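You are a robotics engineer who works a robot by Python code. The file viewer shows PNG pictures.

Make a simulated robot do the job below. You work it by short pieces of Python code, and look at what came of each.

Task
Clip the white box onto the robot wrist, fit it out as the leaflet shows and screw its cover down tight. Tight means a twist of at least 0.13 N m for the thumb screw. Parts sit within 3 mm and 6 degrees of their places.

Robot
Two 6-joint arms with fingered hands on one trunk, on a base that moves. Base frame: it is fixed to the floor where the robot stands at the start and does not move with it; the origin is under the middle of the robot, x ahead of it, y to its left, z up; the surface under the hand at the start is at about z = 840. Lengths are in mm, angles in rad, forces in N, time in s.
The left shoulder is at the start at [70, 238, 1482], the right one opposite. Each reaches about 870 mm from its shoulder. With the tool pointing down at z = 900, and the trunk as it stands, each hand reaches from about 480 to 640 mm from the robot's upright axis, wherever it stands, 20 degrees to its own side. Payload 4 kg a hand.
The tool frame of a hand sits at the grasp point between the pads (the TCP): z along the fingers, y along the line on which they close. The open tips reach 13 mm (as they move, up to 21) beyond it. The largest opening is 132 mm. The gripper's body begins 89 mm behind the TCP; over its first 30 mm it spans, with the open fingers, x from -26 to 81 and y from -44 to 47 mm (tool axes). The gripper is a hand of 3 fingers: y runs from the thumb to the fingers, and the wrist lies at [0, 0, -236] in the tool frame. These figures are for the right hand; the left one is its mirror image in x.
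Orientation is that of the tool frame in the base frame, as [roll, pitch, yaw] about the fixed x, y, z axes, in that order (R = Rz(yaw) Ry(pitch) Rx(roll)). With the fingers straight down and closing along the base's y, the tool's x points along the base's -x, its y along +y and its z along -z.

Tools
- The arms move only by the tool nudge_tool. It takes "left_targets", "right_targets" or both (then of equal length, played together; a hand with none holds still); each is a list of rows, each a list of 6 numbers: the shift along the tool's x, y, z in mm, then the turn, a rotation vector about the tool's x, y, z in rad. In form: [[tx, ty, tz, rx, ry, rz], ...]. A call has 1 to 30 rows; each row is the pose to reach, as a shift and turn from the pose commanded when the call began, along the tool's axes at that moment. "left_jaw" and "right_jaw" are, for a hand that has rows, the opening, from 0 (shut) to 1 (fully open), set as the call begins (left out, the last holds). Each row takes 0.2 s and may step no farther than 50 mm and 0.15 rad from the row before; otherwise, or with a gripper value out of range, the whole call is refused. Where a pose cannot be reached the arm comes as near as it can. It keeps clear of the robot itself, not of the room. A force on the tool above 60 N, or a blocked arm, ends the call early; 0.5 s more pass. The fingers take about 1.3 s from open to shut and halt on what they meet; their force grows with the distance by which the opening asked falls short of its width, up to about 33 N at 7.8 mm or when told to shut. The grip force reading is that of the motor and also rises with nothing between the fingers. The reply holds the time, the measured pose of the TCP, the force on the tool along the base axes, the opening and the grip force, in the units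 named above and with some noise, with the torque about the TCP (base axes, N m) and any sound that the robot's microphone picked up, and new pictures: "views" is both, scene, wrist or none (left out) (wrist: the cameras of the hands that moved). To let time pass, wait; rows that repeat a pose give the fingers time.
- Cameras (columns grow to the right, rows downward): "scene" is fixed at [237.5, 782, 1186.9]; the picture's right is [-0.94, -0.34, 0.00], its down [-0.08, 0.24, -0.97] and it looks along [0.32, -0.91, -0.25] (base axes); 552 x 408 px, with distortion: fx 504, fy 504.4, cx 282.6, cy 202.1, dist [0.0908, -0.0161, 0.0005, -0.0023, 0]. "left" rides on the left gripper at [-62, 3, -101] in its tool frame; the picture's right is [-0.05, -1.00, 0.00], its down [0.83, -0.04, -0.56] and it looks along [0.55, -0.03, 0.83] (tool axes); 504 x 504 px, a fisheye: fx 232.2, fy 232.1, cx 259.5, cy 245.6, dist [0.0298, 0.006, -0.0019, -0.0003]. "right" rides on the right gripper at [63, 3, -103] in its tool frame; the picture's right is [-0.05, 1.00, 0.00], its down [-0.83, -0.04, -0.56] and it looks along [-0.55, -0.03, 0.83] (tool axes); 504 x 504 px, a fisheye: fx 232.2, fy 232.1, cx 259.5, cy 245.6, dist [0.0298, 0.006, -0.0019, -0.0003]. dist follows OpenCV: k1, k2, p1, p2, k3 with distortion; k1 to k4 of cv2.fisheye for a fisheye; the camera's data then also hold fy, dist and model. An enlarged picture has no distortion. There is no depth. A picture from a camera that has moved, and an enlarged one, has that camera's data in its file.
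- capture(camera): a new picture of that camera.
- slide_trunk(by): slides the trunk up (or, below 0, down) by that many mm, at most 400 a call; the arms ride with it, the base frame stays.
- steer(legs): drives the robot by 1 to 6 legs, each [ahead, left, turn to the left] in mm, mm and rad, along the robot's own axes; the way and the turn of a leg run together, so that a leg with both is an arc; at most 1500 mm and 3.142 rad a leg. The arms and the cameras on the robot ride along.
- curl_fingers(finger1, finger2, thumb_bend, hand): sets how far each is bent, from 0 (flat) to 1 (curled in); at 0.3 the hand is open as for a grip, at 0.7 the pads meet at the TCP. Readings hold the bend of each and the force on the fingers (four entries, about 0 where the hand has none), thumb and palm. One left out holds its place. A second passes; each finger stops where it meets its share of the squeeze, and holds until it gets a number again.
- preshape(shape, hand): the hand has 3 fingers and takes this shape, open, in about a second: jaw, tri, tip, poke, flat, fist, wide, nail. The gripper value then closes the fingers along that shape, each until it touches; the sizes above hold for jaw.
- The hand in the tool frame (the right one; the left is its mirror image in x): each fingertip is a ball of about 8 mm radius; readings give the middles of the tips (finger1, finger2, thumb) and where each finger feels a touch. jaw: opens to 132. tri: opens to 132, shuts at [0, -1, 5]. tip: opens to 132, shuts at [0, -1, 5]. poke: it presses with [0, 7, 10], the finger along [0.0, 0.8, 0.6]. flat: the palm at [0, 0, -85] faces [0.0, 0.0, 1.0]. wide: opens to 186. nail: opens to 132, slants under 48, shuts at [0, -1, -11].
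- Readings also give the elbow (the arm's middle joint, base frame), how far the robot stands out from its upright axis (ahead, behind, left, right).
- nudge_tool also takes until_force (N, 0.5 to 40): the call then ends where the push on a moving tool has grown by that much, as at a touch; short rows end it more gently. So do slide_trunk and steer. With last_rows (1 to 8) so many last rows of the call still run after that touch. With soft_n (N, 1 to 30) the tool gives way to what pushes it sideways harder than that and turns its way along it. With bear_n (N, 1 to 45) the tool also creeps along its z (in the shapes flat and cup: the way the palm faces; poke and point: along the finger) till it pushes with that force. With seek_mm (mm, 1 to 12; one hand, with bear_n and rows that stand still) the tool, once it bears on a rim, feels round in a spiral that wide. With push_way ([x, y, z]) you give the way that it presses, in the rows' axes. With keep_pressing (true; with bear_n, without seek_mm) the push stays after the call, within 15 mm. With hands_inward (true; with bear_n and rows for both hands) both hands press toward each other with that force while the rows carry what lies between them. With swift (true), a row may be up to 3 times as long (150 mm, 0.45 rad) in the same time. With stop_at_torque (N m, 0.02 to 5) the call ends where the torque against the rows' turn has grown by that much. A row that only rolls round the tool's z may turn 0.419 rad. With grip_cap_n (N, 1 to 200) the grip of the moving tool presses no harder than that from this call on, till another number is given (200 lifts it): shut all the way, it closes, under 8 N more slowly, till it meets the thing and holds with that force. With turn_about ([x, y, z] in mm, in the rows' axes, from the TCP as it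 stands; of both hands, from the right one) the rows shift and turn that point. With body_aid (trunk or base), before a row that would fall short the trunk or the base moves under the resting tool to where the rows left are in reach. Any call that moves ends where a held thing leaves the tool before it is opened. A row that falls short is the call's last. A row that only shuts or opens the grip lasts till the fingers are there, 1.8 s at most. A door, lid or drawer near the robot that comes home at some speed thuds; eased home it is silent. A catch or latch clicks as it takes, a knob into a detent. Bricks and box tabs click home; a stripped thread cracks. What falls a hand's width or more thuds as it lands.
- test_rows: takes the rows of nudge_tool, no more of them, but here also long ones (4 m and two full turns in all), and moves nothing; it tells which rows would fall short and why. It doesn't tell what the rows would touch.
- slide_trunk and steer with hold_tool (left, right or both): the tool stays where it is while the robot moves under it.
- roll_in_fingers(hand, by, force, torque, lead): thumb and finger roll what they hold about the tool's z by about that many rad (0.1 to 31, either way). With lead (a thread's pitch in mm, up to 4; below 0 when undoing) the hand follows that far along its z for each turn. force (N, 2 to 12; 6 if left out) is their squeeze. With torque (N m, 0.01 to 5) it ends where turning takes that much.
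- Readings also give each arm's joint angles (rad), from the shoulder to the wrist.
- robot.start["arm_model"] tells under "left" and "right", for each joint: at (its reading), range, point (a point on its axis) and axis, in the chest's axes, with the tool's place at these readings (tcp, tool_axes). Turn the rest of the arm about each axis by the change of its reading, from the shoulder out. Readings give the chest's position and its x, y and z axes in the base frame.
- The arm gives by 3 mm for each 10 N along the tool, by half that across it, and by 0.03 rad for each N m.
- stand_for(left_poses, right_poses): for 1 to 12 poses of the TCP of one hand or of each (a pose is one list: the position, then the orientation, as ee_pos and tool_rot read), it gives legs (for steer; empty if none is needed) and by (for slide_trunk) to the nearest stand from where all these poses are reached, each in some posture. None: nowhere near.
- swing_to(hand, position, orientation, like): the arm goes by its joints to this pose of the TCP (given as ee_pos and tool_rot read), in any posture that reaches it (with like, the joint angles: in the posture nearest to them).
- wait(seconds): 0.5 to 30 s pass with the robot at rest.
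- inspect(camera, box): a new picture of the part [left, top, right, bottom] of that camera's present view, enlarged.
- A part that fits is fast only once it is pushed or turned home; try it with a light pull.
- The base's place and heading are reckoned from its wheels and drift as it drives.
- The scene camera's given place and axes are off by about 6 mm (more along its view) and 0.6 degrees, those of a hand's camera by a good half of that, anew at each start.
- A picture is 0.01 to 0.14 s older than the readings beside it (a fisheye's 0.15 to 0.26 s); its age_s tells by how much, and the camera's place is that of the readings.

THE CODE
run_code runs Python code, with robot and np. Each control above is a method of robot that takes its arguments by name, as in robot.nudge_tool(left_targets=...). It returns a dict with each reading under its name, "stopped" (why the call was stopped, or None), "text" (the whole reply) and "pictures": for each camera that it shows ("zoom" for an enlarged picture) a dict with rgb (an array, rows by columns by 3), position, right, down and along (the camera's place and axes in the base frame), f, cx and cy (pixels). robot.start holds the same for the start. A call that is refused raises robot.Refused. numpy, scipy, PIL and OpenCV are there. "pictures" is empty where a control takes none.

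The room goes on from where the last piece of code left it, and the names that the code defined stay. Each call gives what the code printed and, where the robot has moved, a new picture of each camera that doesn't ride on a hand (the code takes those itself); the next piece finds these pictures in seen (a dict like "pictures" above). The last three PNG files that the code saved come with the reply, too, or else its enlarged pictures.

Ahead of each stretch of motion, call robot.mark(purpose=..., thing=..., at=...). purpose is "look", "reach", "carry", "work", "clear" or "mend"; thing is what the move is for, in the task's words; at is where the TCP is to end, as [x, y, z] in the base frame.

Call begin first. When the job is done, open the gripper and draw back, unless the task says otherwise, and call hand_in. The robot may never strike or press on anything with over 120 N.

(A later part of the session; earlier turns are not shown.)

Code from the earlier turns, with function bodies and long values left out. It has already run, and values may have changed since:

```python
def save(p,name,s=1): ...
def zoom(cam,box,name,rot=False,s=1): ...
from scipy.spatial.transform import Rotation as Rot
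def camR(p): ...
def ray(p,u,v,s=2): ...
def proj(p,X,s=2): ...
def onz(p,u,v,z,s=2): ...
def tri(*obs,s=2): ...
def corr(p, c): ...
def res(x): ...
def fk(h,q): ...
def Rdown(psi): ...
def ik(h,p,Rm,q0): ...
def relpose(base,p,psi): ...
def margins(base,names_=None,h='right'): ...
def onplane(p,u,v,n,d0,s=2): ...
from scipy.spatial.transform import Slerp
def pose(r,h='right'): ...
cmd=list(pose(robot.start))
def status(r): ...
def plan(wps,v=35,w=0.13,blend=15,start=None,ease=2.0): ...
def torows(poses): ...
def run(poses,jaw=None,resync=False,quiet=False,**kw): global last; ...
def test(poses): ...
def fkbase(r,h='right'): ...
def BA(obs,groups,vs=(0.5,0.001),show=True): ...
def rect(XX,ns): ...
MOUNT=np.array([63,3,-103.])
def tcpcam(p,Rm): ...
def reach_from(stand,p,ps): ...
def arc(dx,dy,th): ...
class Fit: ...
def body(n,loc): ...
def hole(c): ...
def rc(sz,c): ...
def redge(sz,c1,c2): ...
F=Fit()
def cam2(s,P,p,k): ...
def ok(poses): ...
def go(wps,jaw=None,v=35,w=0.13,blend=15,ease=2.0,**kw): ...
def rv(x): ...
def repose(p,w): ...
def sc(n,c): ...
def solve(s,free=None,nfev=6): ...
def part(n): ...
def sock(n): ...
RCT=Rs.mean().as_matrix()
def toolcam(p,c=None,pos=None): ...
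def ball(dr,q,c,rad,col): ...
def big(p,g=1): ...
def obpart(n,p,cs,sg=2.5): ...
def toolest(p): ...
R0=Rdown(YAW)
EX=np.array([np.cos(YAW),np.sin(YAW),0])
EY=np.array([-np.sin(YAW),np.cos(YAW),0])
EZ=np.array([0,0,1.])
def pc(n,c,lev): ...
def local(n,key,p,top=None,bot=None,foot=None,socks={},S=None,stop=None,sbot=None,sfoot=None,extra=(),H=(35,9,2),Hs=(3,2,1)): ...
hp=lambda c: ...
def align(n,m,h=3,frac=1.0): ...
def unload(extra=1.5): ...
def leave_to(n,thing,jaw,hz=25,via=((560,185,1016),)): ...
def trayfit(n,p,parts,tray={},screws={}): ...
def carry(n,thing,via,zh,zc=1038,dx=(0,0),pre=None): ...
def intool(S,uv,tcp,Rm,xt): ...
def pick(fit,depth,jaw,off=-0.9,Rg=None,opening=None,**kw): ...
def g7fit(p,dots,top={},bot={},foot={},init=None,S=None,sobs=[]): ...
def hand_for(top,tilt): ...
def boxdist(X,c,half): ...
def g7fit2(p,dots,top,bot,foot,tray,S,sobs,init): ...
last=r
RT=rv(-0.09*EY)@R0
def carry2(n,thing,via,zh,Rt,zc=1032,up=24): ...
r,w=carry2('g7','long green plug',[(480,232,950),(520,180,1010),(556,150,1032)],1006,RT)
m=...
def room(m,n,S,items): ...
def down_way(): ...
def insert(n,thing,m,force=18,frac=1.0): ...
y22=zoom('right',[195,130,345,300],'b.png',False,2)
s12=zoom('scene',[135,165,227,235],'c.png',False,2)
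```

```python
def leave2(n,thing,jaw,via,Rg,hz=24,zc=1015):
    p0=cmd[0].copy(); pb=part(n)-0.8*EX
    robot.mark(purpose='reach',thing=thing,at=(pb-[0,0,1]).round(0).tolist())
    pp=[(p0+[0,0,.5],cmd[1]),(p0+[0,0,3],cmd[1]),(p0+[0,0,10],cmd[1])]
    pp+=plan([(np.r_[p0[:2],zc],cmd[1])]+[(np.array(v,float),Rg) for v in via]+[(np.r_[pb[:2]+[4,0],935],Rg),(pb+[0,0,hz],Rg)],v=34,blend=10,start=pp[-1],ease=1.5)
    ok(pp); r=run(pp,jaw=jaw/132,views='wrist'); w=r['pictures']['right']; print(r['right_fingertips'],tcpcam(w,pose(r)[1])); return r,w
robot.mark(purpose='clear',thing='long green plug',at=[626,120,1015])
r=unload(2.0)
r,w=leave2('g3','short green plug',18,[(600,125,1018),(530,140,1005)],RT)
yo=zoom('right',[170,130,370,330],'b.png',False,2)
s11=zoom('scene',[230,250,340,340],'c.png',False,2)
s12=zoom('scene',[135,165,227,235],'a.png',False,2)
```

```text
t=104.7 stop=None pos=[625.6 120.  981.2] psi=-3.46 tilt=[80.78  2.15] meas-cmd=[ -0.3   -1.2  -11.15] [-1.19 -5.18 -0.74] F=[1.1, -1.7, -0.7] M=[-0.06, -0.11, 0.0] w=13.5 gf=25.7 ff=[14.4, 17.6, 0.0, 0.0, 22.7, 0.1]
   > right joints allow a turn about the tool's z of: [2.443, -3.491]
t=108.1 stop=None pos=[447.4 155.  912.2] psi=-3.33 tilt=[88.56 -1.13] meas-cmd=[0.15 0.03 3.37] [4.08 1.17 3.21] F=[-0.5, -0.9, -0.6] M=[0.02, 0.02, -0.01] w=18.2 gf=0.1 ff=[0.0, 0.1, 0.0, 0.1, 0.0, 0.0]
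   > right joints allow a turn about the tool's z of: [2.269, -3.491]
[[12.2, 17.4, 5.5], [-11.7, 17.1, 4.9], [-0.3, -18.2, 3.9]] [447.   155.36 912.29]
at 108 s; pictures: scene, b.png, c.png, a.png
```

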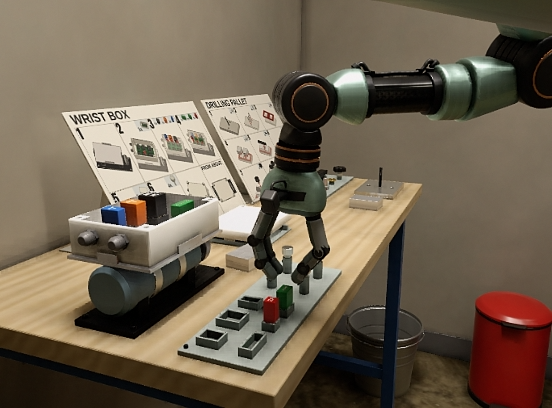

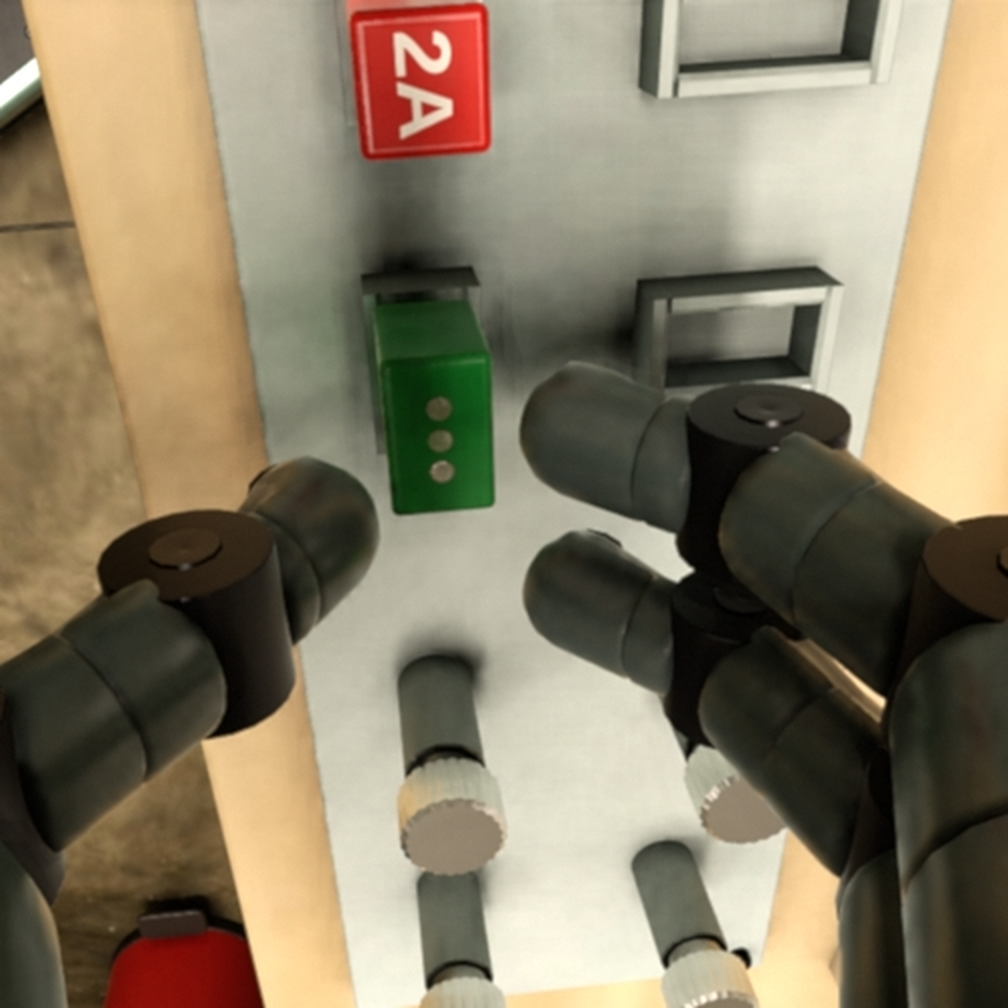

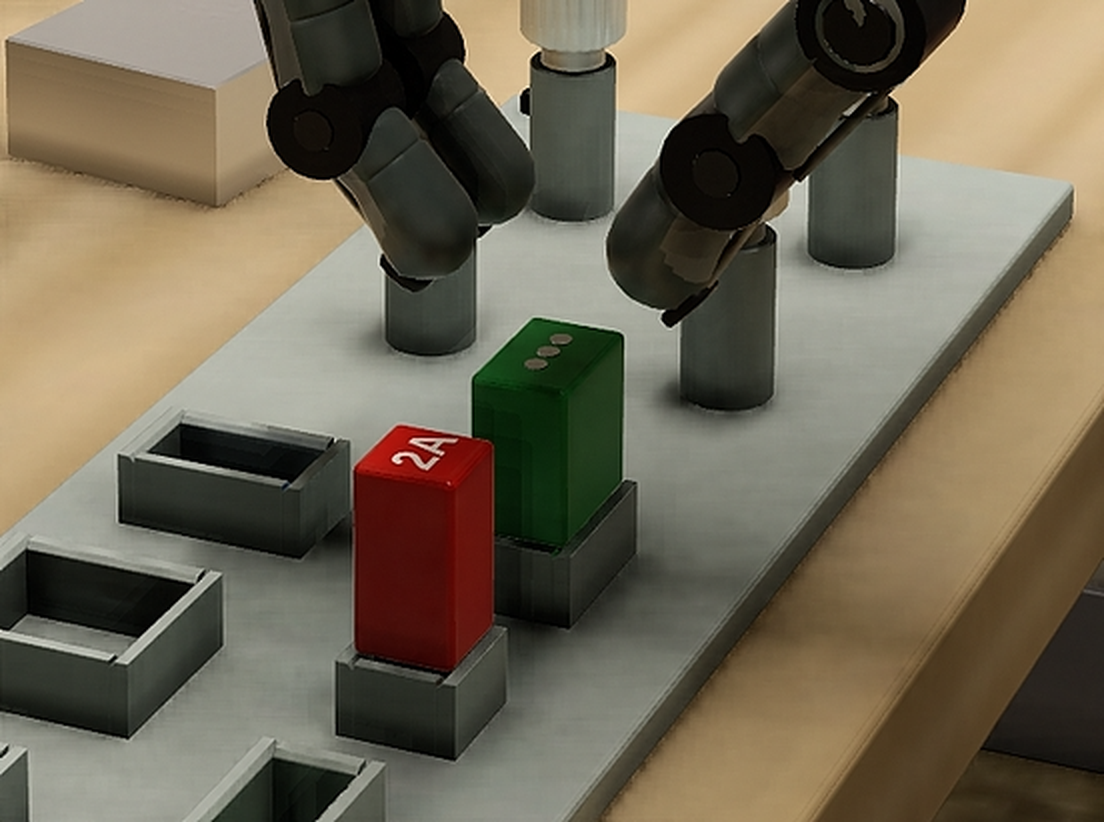

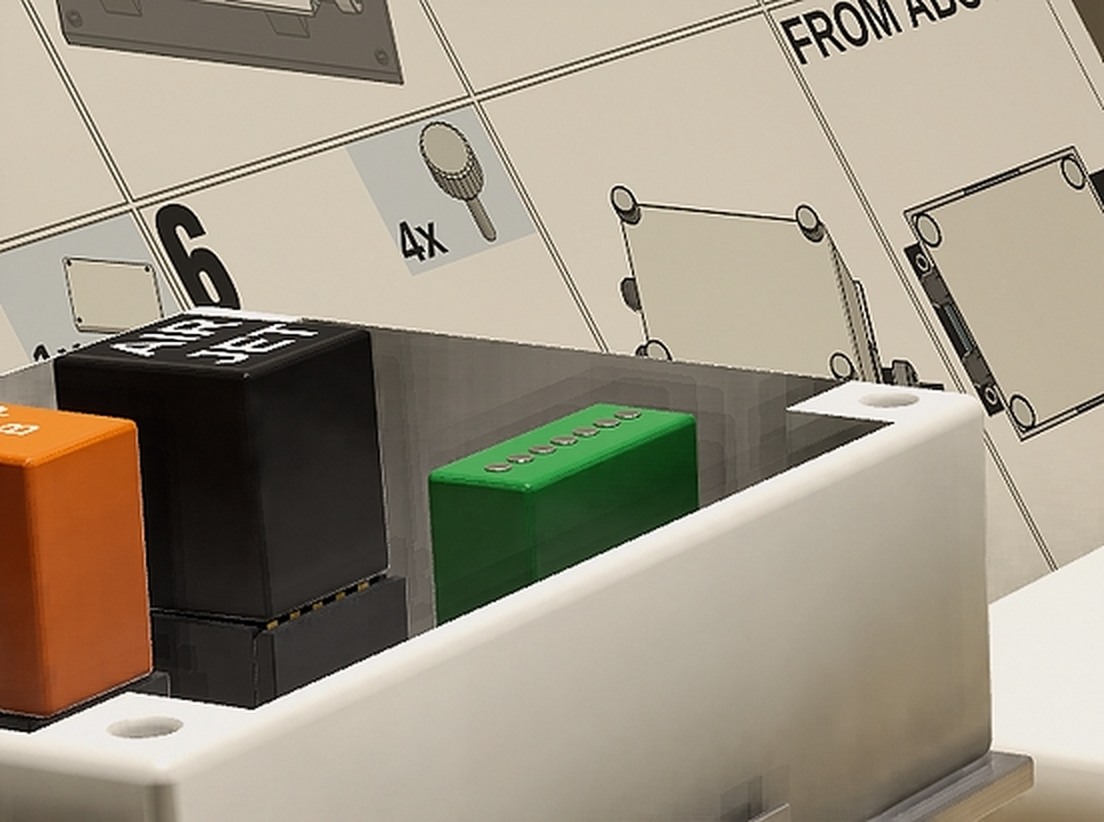

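```python
ft=trayfit('g3',yo,dict(g3=dict(NL=(380,361),FL=(491,354),FR=(494,506),NR=(395,515)),red=dict(NL=(349,11),FL=(486,2),FR=(491,151),NR=(365,160))),screws=dict(sc3=(454,836)))
assert np.abs((ft[0]-ft[1])[:2]).max()<4
RT2=rv(-0.10*EY)@R0
r=pick(ft,0.5,0.0,off=-0.5,Rg=RT2,opening=25/132,grip_cap_n=22)
y21=zoom('right',[170,150,350,330],'b.png',False,2)
s11=zoom('scene',[230,250,340,340],'c.png',False,2)
```

```text
cost 15.5
[('sc3', 'R', [-0.8, 4.8])]
v444.5_218.2_1015.4 [-0.07  1.07 -4.95 -1.02 -0.47  0.7 ] +- [0.29 0.4  0.54 1.92 1.89 1.8 ]
Pg3 [-27.88  25.58  38.8   15.41  24.37] +- [0.21 0.26 0.2  0.23 0.24]
part-tcp [  1.51  -1.49 -32.29] rot [ -1.94 -89.18   3.2 ]
t=109.4 stop=None pos=[448.3 154.  879.1] psi=-3.87 tilt=[97.01 -9.58] meas-cmd=[0.04 0.49 3.11] [ 0.53  3.25 -3.42] F=[0.2, -0.8, 0.5] M=[-0.02, 0.07, 0.0] w=25.7 gf=0.0 ff=[0.0, 0.0, 0.1, 0.0, 0.0, 0.0]
   > right joints allow a turn about the tool's z of: [2.269, -3.491]
t=110.7 stop=None pos=[448.3 153.8 879.3] psi=-3.76 tilt=[99.08 -8.52] meas-cmd=[0.04 0.29 3.31] [ 1.39  1.19 -1.41] F=[0.4, 0.1, 0.5] M=[0.01, 0.03, -0.01] w=12.6 gf=22.0 ff=[9.0, 9.7, 0.1, 0.0, 18.7, 0.1]
   > right joints allow a turn about the tool's z of: [2.269, -3.491]
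[[13.2, 14.6, 5.8], [-11.3, 13.7, 5.4], [0.7, -12.5, 3.5]] [0.66, 0.67, 0.67]
at 111 s; pictures: scene, b.png, c.png
```

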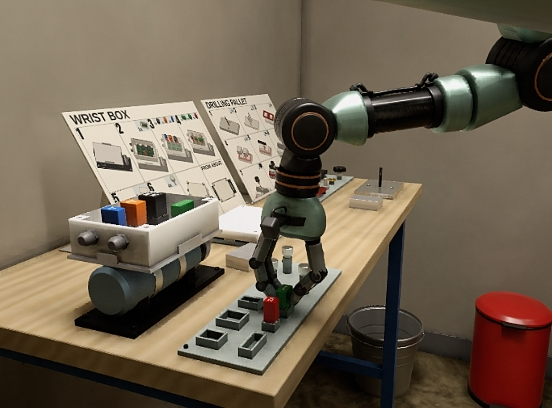

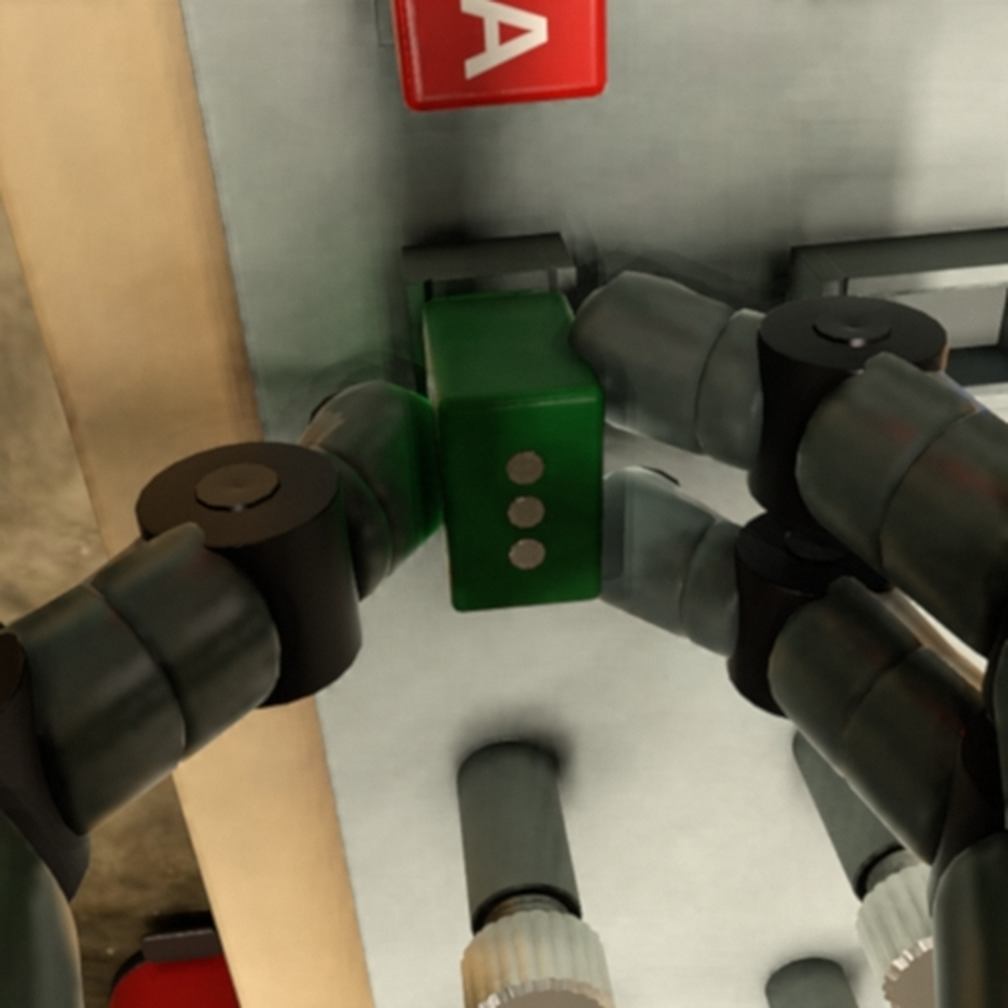

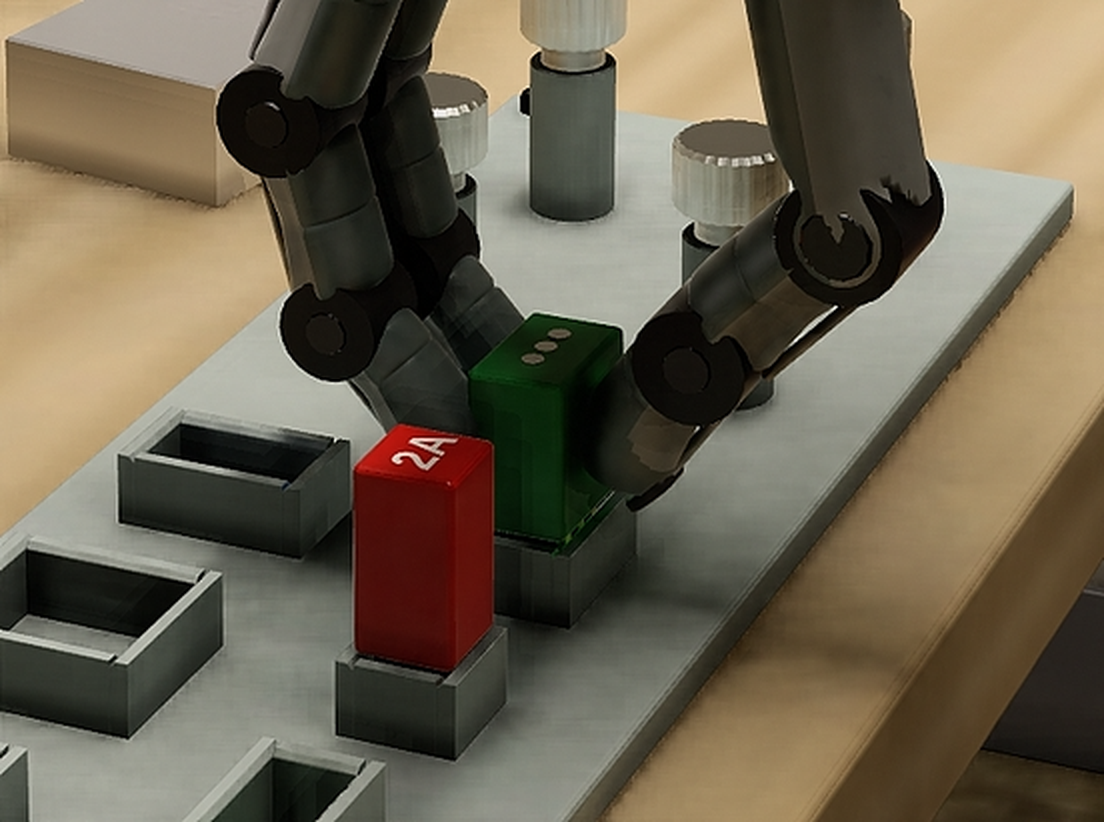

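```python
q=F.cam(F.p,s11,'S'); yc=part('g3')
def atY(uv,off):
    X=onplane(q,*uv,EY,EY@yc+off); return np.array([EX@(X-yc),X[2]]).round(1)
top=atY((546,346),0); print('top',top,'thumb joint',atY((686,370),10.5),'finger joint',atY((322,334),21.5))
print('g7 was: thumb joint above top 8.3+0.5, finger joint 7.1+0.5')
```

```text
top [  0.6 886.1] thumb joint [-26.3 891.5] finger joint [ 28.5 892. ]
g7 was: thumb joint above top 8.3+0.5, finger joint 7.1+0.5
at 111 s; pictures: none, as the robot has not moved
```

```python
robot.mark(purpose='mend',thing='short green plug',at=[448,154,883])
p0=cmd[0].copy()
r=run([(p0,cmd[1]),(p0+[-.3,.3,2.5],cmd[1]),(p0+[-.3,.5,3.8],cmd[1])],jaw=19/132)
r=run([(cmd[0],cmd[1])]*2,jaw=0.0,grip_cap_n=22); print(r['right_fingertips'])
s11=zoom('scene',[230,250,340,340],'c.png',False,2)
```

```text
t=112.2 stop=None pos=[446.8 154.8 882.8] psi=-3.77 tilt=[99.21 -6.54] meas-cmd=[-1.16  0.79  3.01] [ 3.39  1.06 -1.41] F=[0.4, -0.5, 0.0] M=[0.01, 0.0, 0.0] w=17.0 gf=0.1 ff=[0.0, 0.0, 0.0, 0.0, 0.1, 0.1]
   > right joints allow a turn about the tool's z of: [2.269, -3.491]
t=113.2 stop=None pos=[446.8 154.4 882.5] psi=-3.77 tilt=[99.21 -6.54] meas-cmd=[-1.16  0.39  2.71] [ 3.39  1.06 -1.41] F=[0.7, -0.3, -1.0] M=[0.01, -0.01, -0.05] w=12.0 gf=22.3 ff=[9.6, 9.7, 0.1, 0.0, 19.3, 0.0]
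   > right joints allow a turn about the tool's z of: [2.269, -3.491]
[[11.2, 12.6, 4.8], [-11.7, 12.6, 4.7], [0.0, -14.6, 4.0]]
at 113 s; pictures: scene, c.png
```

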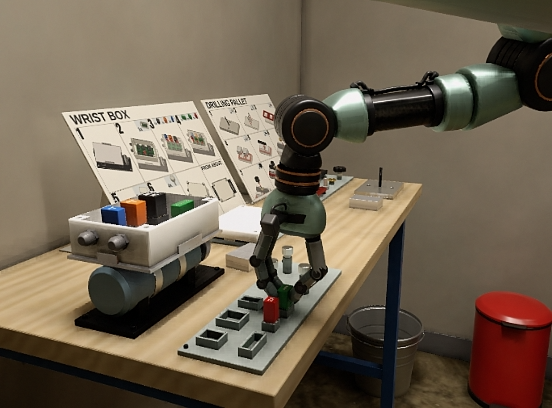

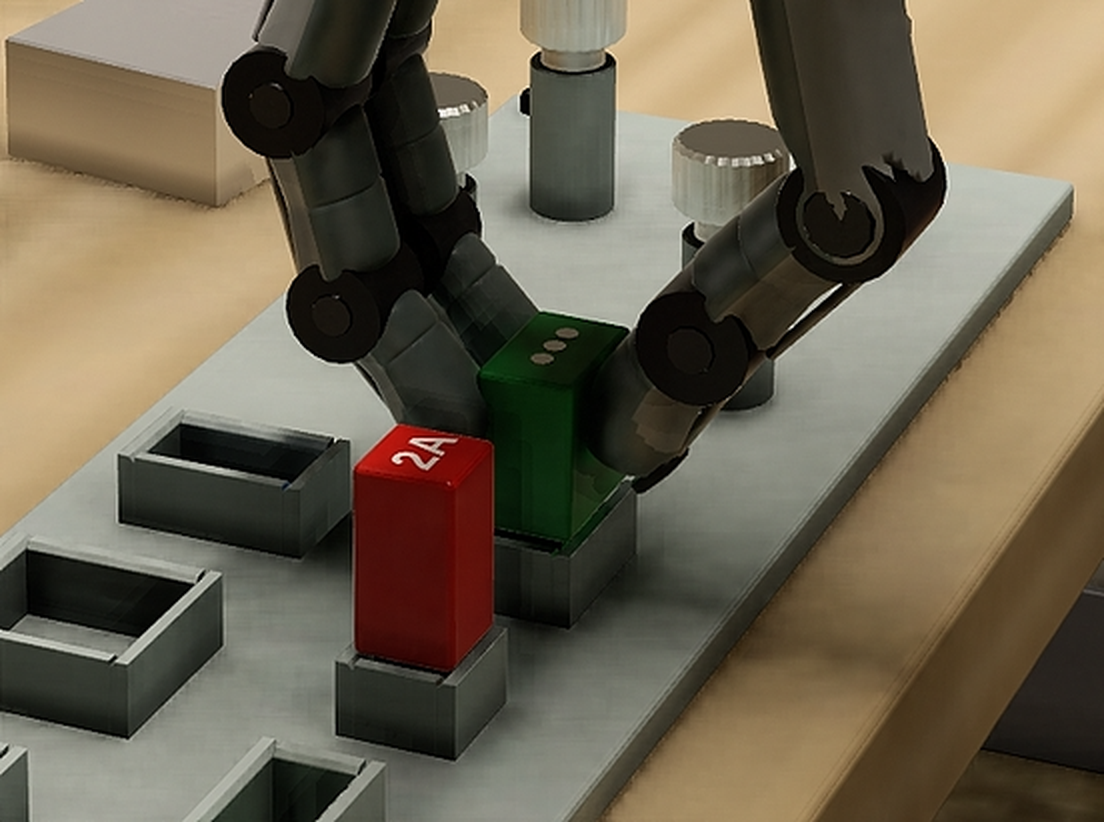

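```python
r,w=carry2('g3','short green plug',[(470,156,960),(515,160,1012),(556,164,1030)],1005,RT2,zc=1030,up=30)
y22=zoom('right',[195,130,345,300],'b.png',False,2)
s12=zoom('scene',[115,170,207,240],'c.png',False,2); save(w,'a.png',2)
```

```text
t=116.2 stop=None pos=[ 628.1  170.8 1006.8] psi=-3.43 tilt=[103.28  -5.19] meas-cmd=[-0.47 -0.08  1.8 ] [ 0.78 -3.65  1.2 ] F=[0.5, -0.6, 0.4] M=[0.01, 0.0, 0.03] w=12.1 gf=22.0 ff=[9.8, 9.7, 0.0, 0.1, 19.6, 0.0]
   > right joints allow a turn about the tool's z of: [2.443, -3.491]
[[11.2, 12.6, 4.8], [-11.7, 12.6, 4.7], [-0.3, -13.8, 2.8]] [ 627.59  171.16 1007.38]
at 116 s; pictures: scene, b.png, c.png, a.png
```

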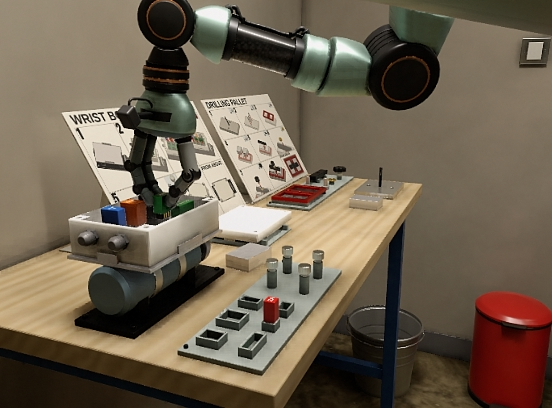

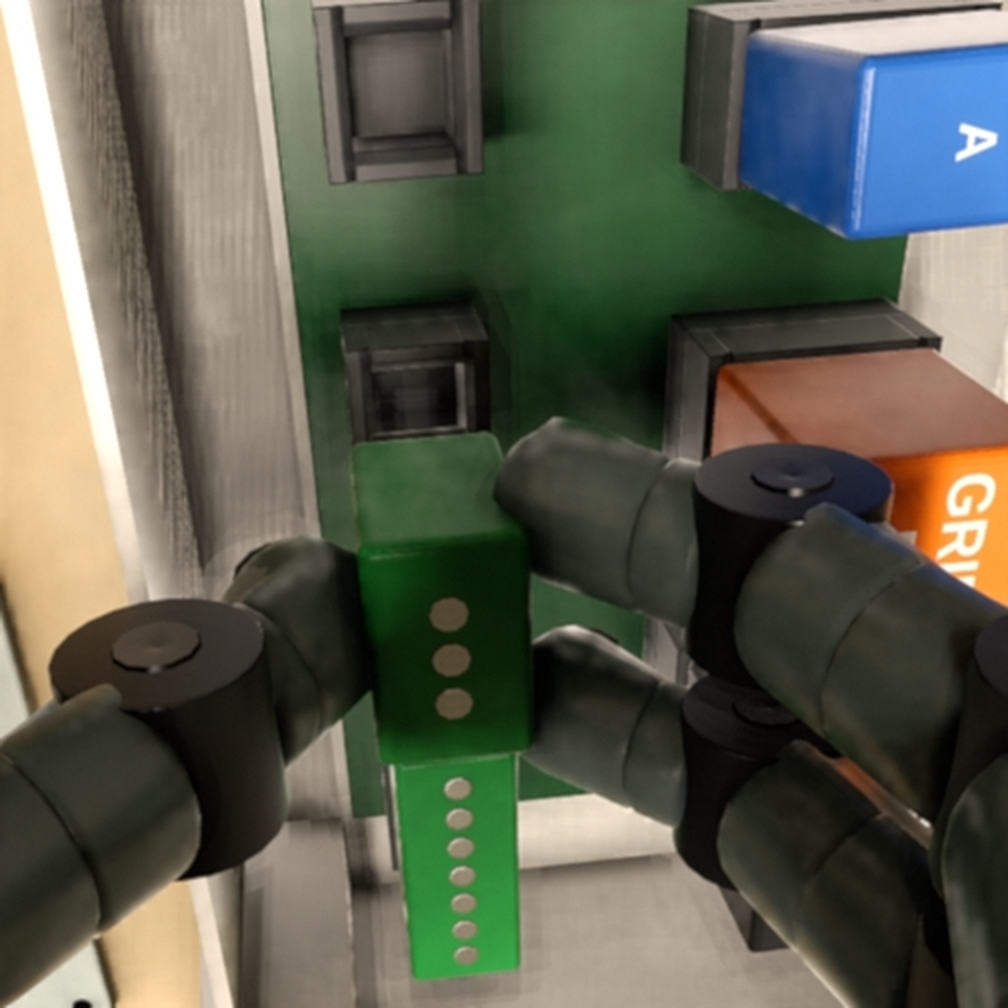

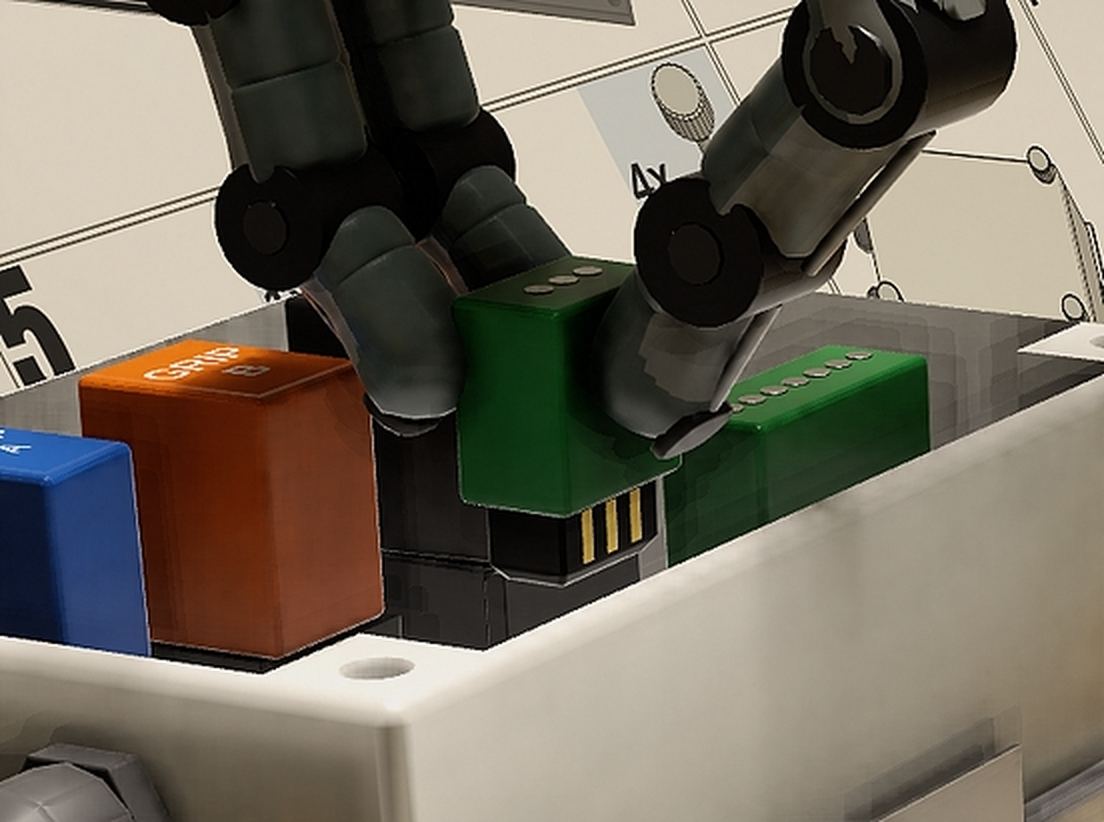

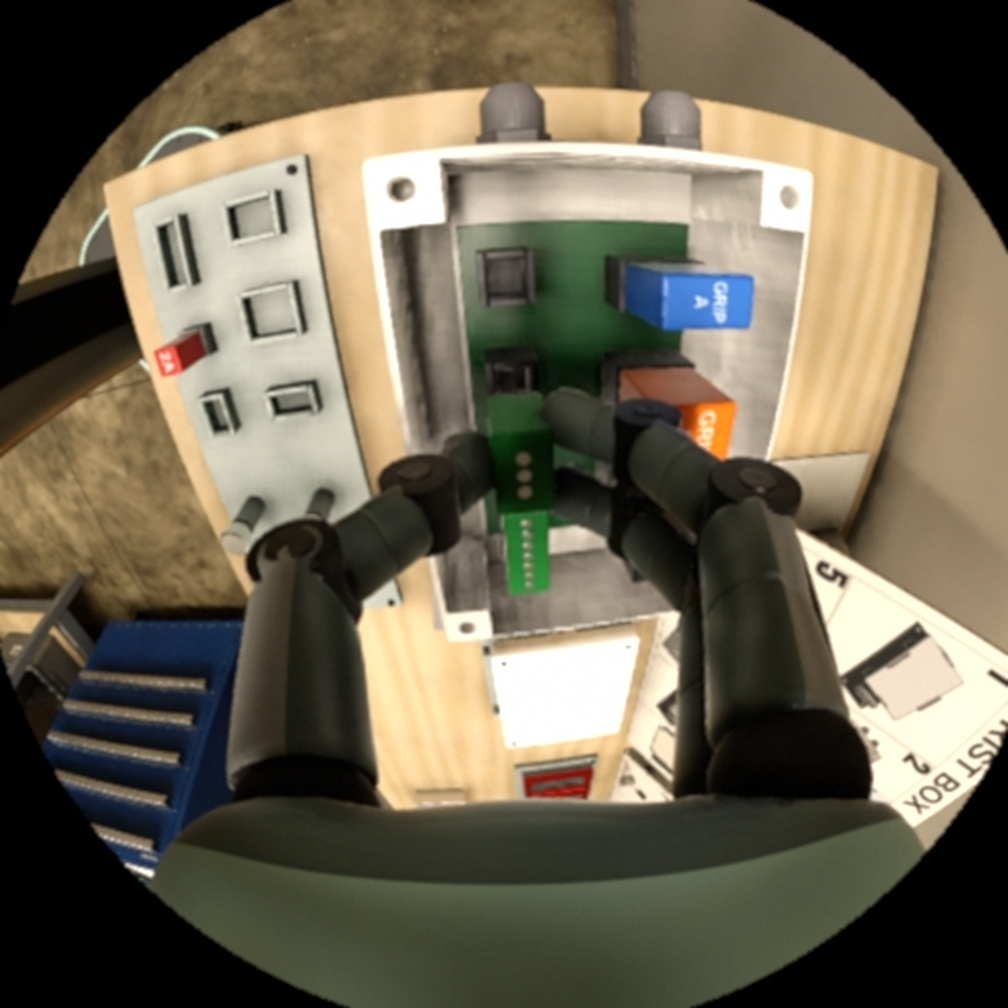

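```python
m=local('g3','hg3',y22,top=dict(NL=(358,552),FL=(528,537),FR=(530,751),NR=(383,764)),bot=dict(NL=(352,446),FL=(494,433)),foot=dict(FL=(470,429)),
 socks={('g3','NL'):(345,351),('g3','FL'):(488,340),('red','FR'):(483,174),('red','NR'):(331,184),('red','NL'):(314,7),('orange','NL'):(709,358),('orange','FL'):(941,338),('blue','NR'):(722,191)},
 S=s12,stop=dict(FL=(453,300),NL=(556,312),FR=(570,255)),sbot=dict(FL=(463,502),NL=(565,517),NR=(680,466)),sfoot=dict(FL=(491,565),NL=(567,575),NR=(657,538)),
 extra=[('hNL',hp('NL'),w,(400,188),1.5),('hFL',hp('FL'),w,(789,197),1.5),('hNR',hp('NR'),w,(465,628),1.5)],H=(26,8.4,2.1),Hs=(.5,.5,.3))
room(m,'g3',s12,[('f dist',(265,227),21.5,8),('t dist',(694,253),10.5,9)])
```

```text
cost 16.3
[('NL0', 'R', [7.0, -0.9]), ('NL1', 'R', [5.6, -0.1]), ('NR2', 'S', [1.0, -4.3])]
hg3 [ 627.6   172.09 1010.74  -13.33  -22.7   -55.37] +- [0.18 0.24 0.22 7.85 7.22 8.4 ]
Hg3 [25.9   8.4   2.19] +- [0.25 0.26 0.14]
v623.7_234.4_1110.2 [-0.55 -0.54 -1.64  0.03 -0.57 -0.27] +- [0.3  0.3  0.32 1.82 1.76 1.54]
foot-socket [-1.16 -0.29 16.05] rot [-13.33 -22.7    5.44] tcp [ 627.07  172.58 1008.38] top in tool [-0.46  0.8  -2.29]
f dist [28.2 -8.4] seated, box frame [-1.03  7.93  7.6 ] to relay 4.0 to wall 53.4
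t dist [-24.9 -13.4] seated, box frame [-54.36   8.05   8.39] to relay 56.4 to wall 2.4
at 116 s; pictures: none, as the robot has not moved
```

```python
def insert2(n,thing,m,force=13):
    h0=m['ft'][2]-sock(n)[2]; z0=pose(last)[0][2]
    p1,R1=align(n,m,3.5)
    pp=plan([(p1,R1)],v=5,w=0.02,ease=1)+[(p1-[0,0,z],R1) for z in (3,6,9,11.5,13.5,15,16.5)]
    r=run(pp,until_force=6)
    depth=z0-pose(r)[0][2]-h0; print('depth in socket',depth)
    if 'snap' in r['text']: return r,True
    if depth<1.8: print('NOT IN'); return r,False
    robot.mark(purpose='work',thing=thing,at=(pose(r)[0]-[0,0,10-depth]).round(0).tolist())
    r=run([(cmd[0],cmd[1])]*5,bear_n=force,push_way=down_way()); print('depth',z0-pose(r)[0][2]-h0)
    return r,'snap' in r['text']
r,good=insert2('g3','short green plug',m)
y22=zoom('right',[195,130,345,300],'b.png',False,2)
s12=zoom('scene',[115,170,207,240],'c.png',False,2)
```

```text
t=119.3 stop=stopped in row 11 (right hand): the force on the tool changed by as much as was asked; the commanded pose now lies on the row's line, as far along as the tool got pos=[629.7 170.7 981.6] psi=-4.01 tilt=[88.23  7.9 ] meas-cmd=[-0.78  0.    5.62] [  0.71 -10.79  -2.35] F=[-1.3, 2.3, 0.1] M=[0.01, 0.03, 0.04] w=12.2 gf=21.9 ff=[10.1, 10.4, 0.1, 0.0, 21.2, 0.0]
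   > right joints allow a turn about the tool's z of: [2.443, -3.491]
   > heard: snap
   > stopped in row 11 (right hand): the force on the tool changed by as much as was asked; the commanded pose now lies on the row's line, as far along as the tool got
depth in socket 9.150648307220195
at 119 s; pictures: scene, b.png, c.png
```

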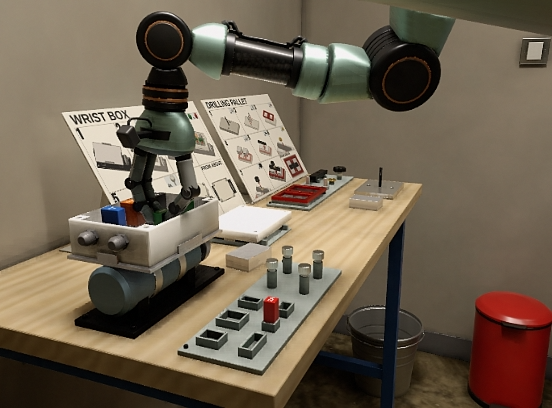

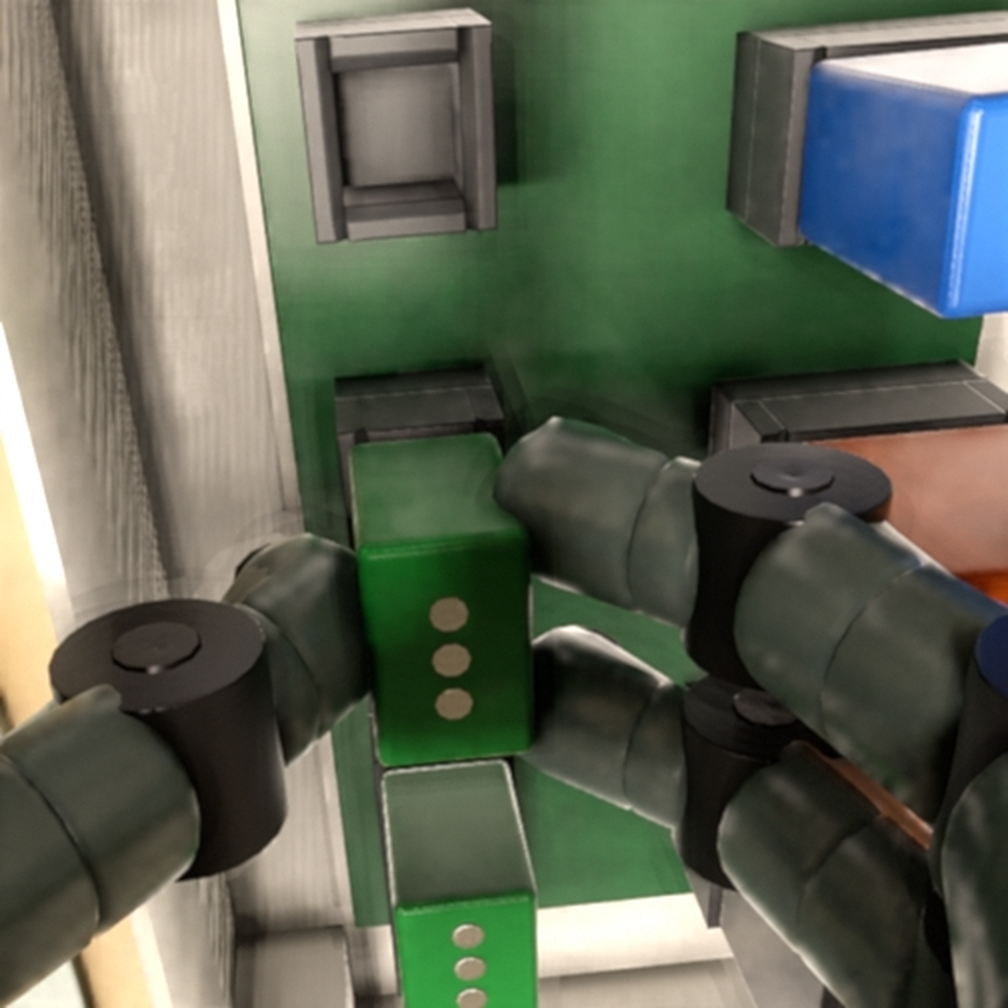

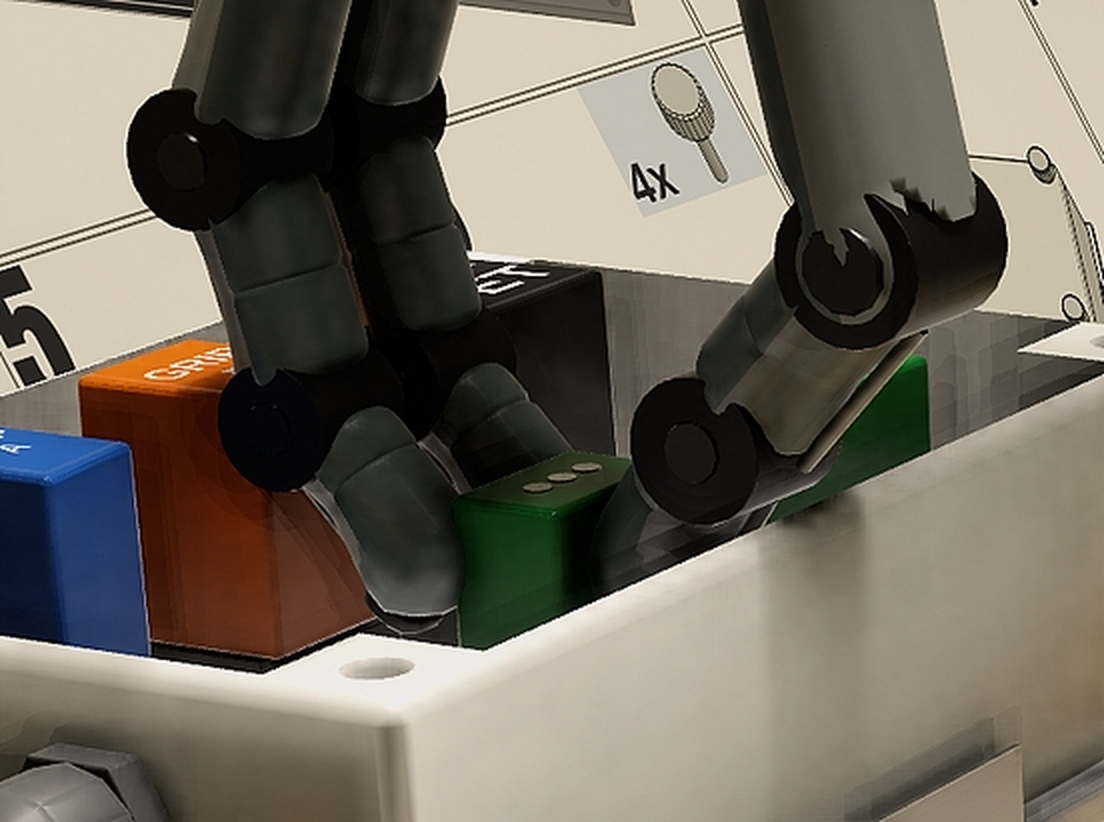

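```python
robot.mark(purpose='clear',thing='short green plug',at=[629,171,1015])
cmd[0]=cmd[0]+[0,0,0]
r,w=leave2('red','red fuse',16,[(600,176,1018),(530,188,1003)],rv(-0.08*EY)@R0,hz=22)
yo=zoom('right',[170,90,370,330],'b.png',False,2)
s11=zoom('scene',[215,255,325,345],'c.png',False,2)
s12=zoom('scene',[95,170,207,250],'a.png',False,2)
```

```text
t=122.1 stop=None pos=[449.9 203.5 910. ] psi=-3.38 tilt=[79.49 -2.68] meas-cmd=[-0.54  0.42 -0.94] [2.02 0.29 2.2 ] F=[-0.9, 0.1, 0.3] M=[0.0, 0.02, -0.01] w=16.8 gf=0.0 ff=[0.1, 0.0, 0.1, 0.0, 0.0, 0.1]
   > right joints allow a turn about the tool's z of: [2.443, -3.491]
[[12.0, 15.9, 5.4], [-12.3, 15.5, 4.8], [0.7, -17.6, 4.2]] [450.6  205.01 911.36]
at 122 s; pictures: scene, b.png, c.png, a.png
```

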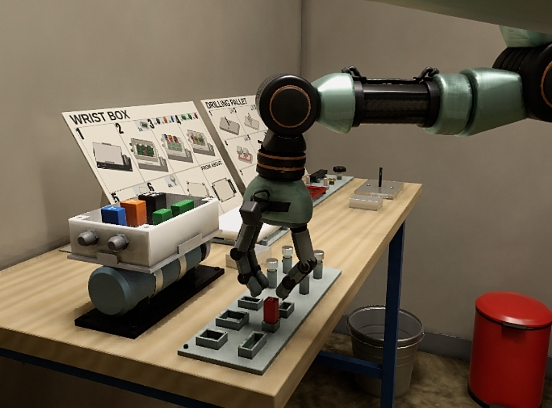

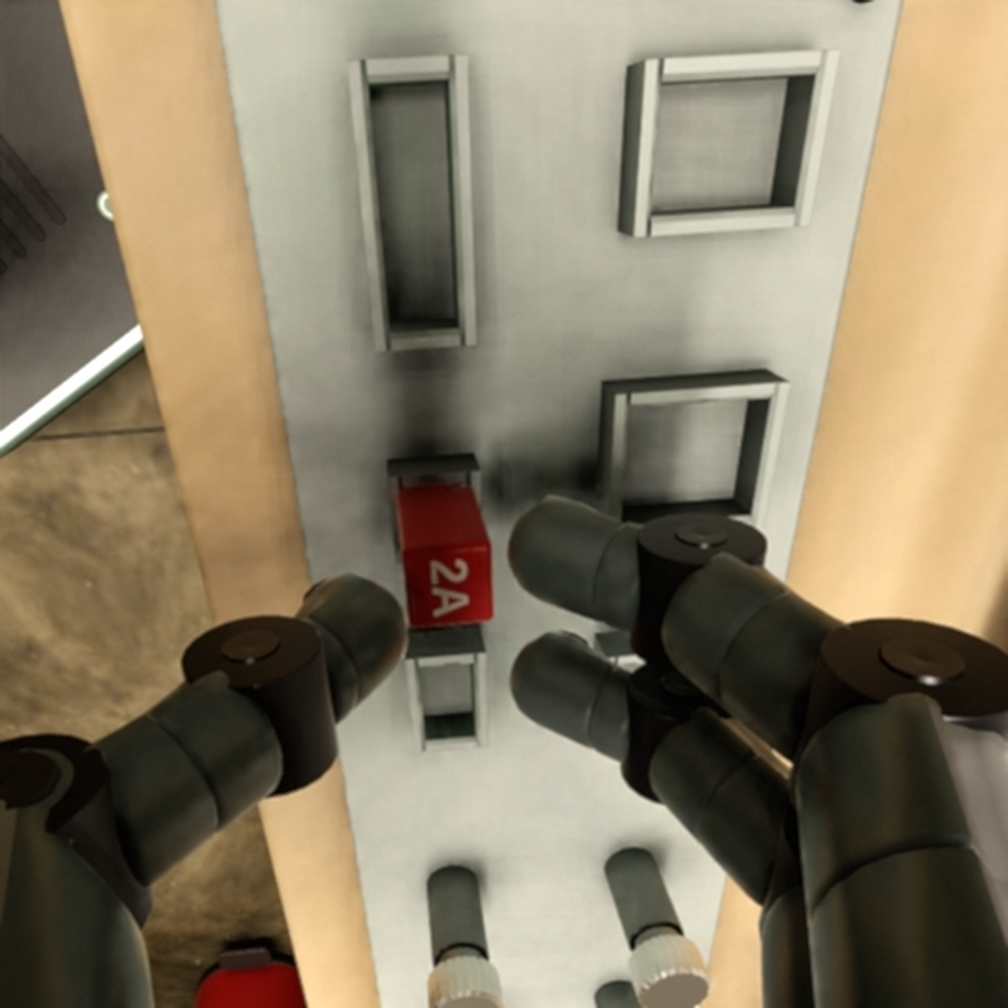

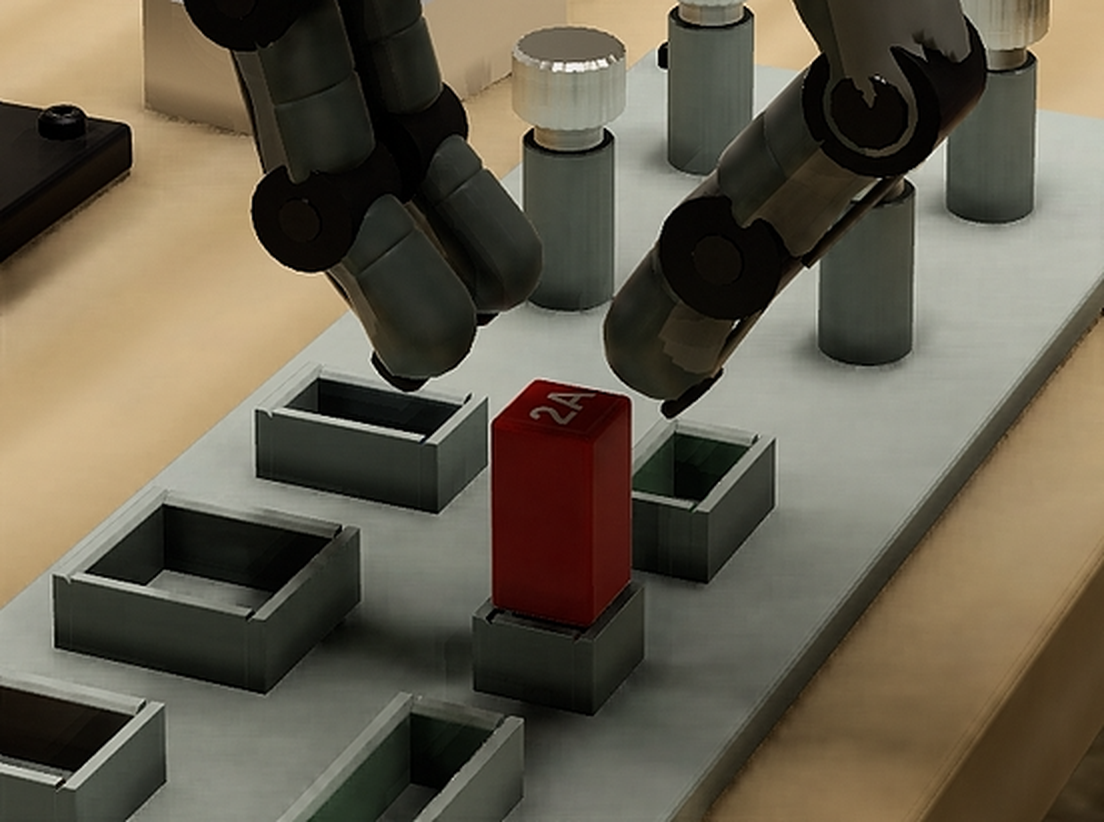

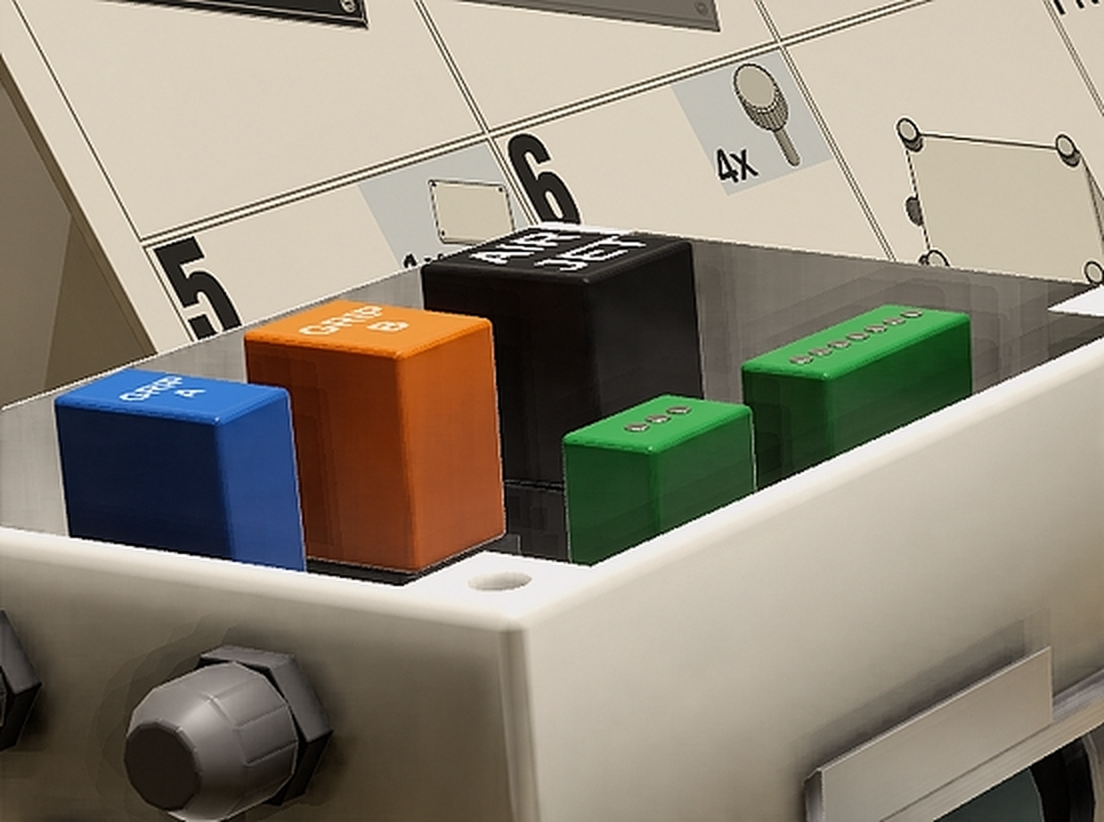

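```python
def toolpose(r,w):
    Rm=camR(w).T@RCT.T; Re=pose(r)[1]; Rm=Slerp([0,1],Rot.from_matrix([Rm,Re]))(.5).as_matrix()
    return 0.5*(pose(r)[0]+[-.7,.7,1.3])+0.5*(np.array(w['position'])-Rm@MOUNT+[-.3,.2,.7]),Rm
def camat(p,tcp,Rm):
    q={k:v for k,v in p.items() if k!='rgb'}; q['position']=tcp+Rm@MOUNT; q['right'],q['down'],q['along']=(Rm@RCT).T
    q=corr(q,F.p['cR']); g=1+F.p['fs'][1]; q['fy']=q.get('fy',q['f'])*g; q['f']*=g; return q
tcp,Rm=toolpose(r,w); q=camat(yo,tcp,Rm)
Q=np.array([onz(q,*uv,part('red')[2]) for uv in [(402,550),(489,544),(493,621),(410,628)]]); X=Q.mean(0); print(tcp,Q,X,part('red'))
RT3=rv(-0.08*EY)@R0
d=X-0.3*EX-1.5*EZ-tcp; print(d); Rt=RT3@Rm.T@cmd[1]
r=go([(cmd[0]+[d[0],d[1],-5],Rt),(cmd[0]+d,Rt)],v=10,blend=3,ease=1.5,jaw=23/132,views='wrist'); w=r['pictures']['right']; print(r['right_fingertips'])
y21=zoom('right',[200,170,320,290],'b.png',False,2)
s11=zoom('scene',[215,255,325,345],'c.png',False,2)
```

```text
[449.81 204.66 911.71] [[443.11 210.37 888.94]
 [457.9  209.3  888.94]
 [457.35 194.21 888.94]
 [442.34 195.12 888.94]] [450.17 202.25 888.94] [451.24 203.04 888.94]
[  0.06  -2.39 -24.27]
t=123.4 stop=None pos=[449.7 201.6 884.7] psi=-3.44 tilt=[82.53 -1.95] meas-cmd=[-0.8   0.91 -1.97] [ 4.04 -3.83  3.22] F=[-0.4, -0.6, 0.2] M=[0.0, 0.0, 0.0] w=23.1 gf=0.0 ff=[0.1, 0.0, 0.1, 0.1, 0.1, 0.0]
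   > right joints allow a turn about the tool's z of: [2.443, -3.491]
[[12.3, 18.7, 6.3], [-12.4, 18.4, 4.5], [0.0, -19.7, 4.7]]
at 123 s; pictures: scene, b.png, c.png
```

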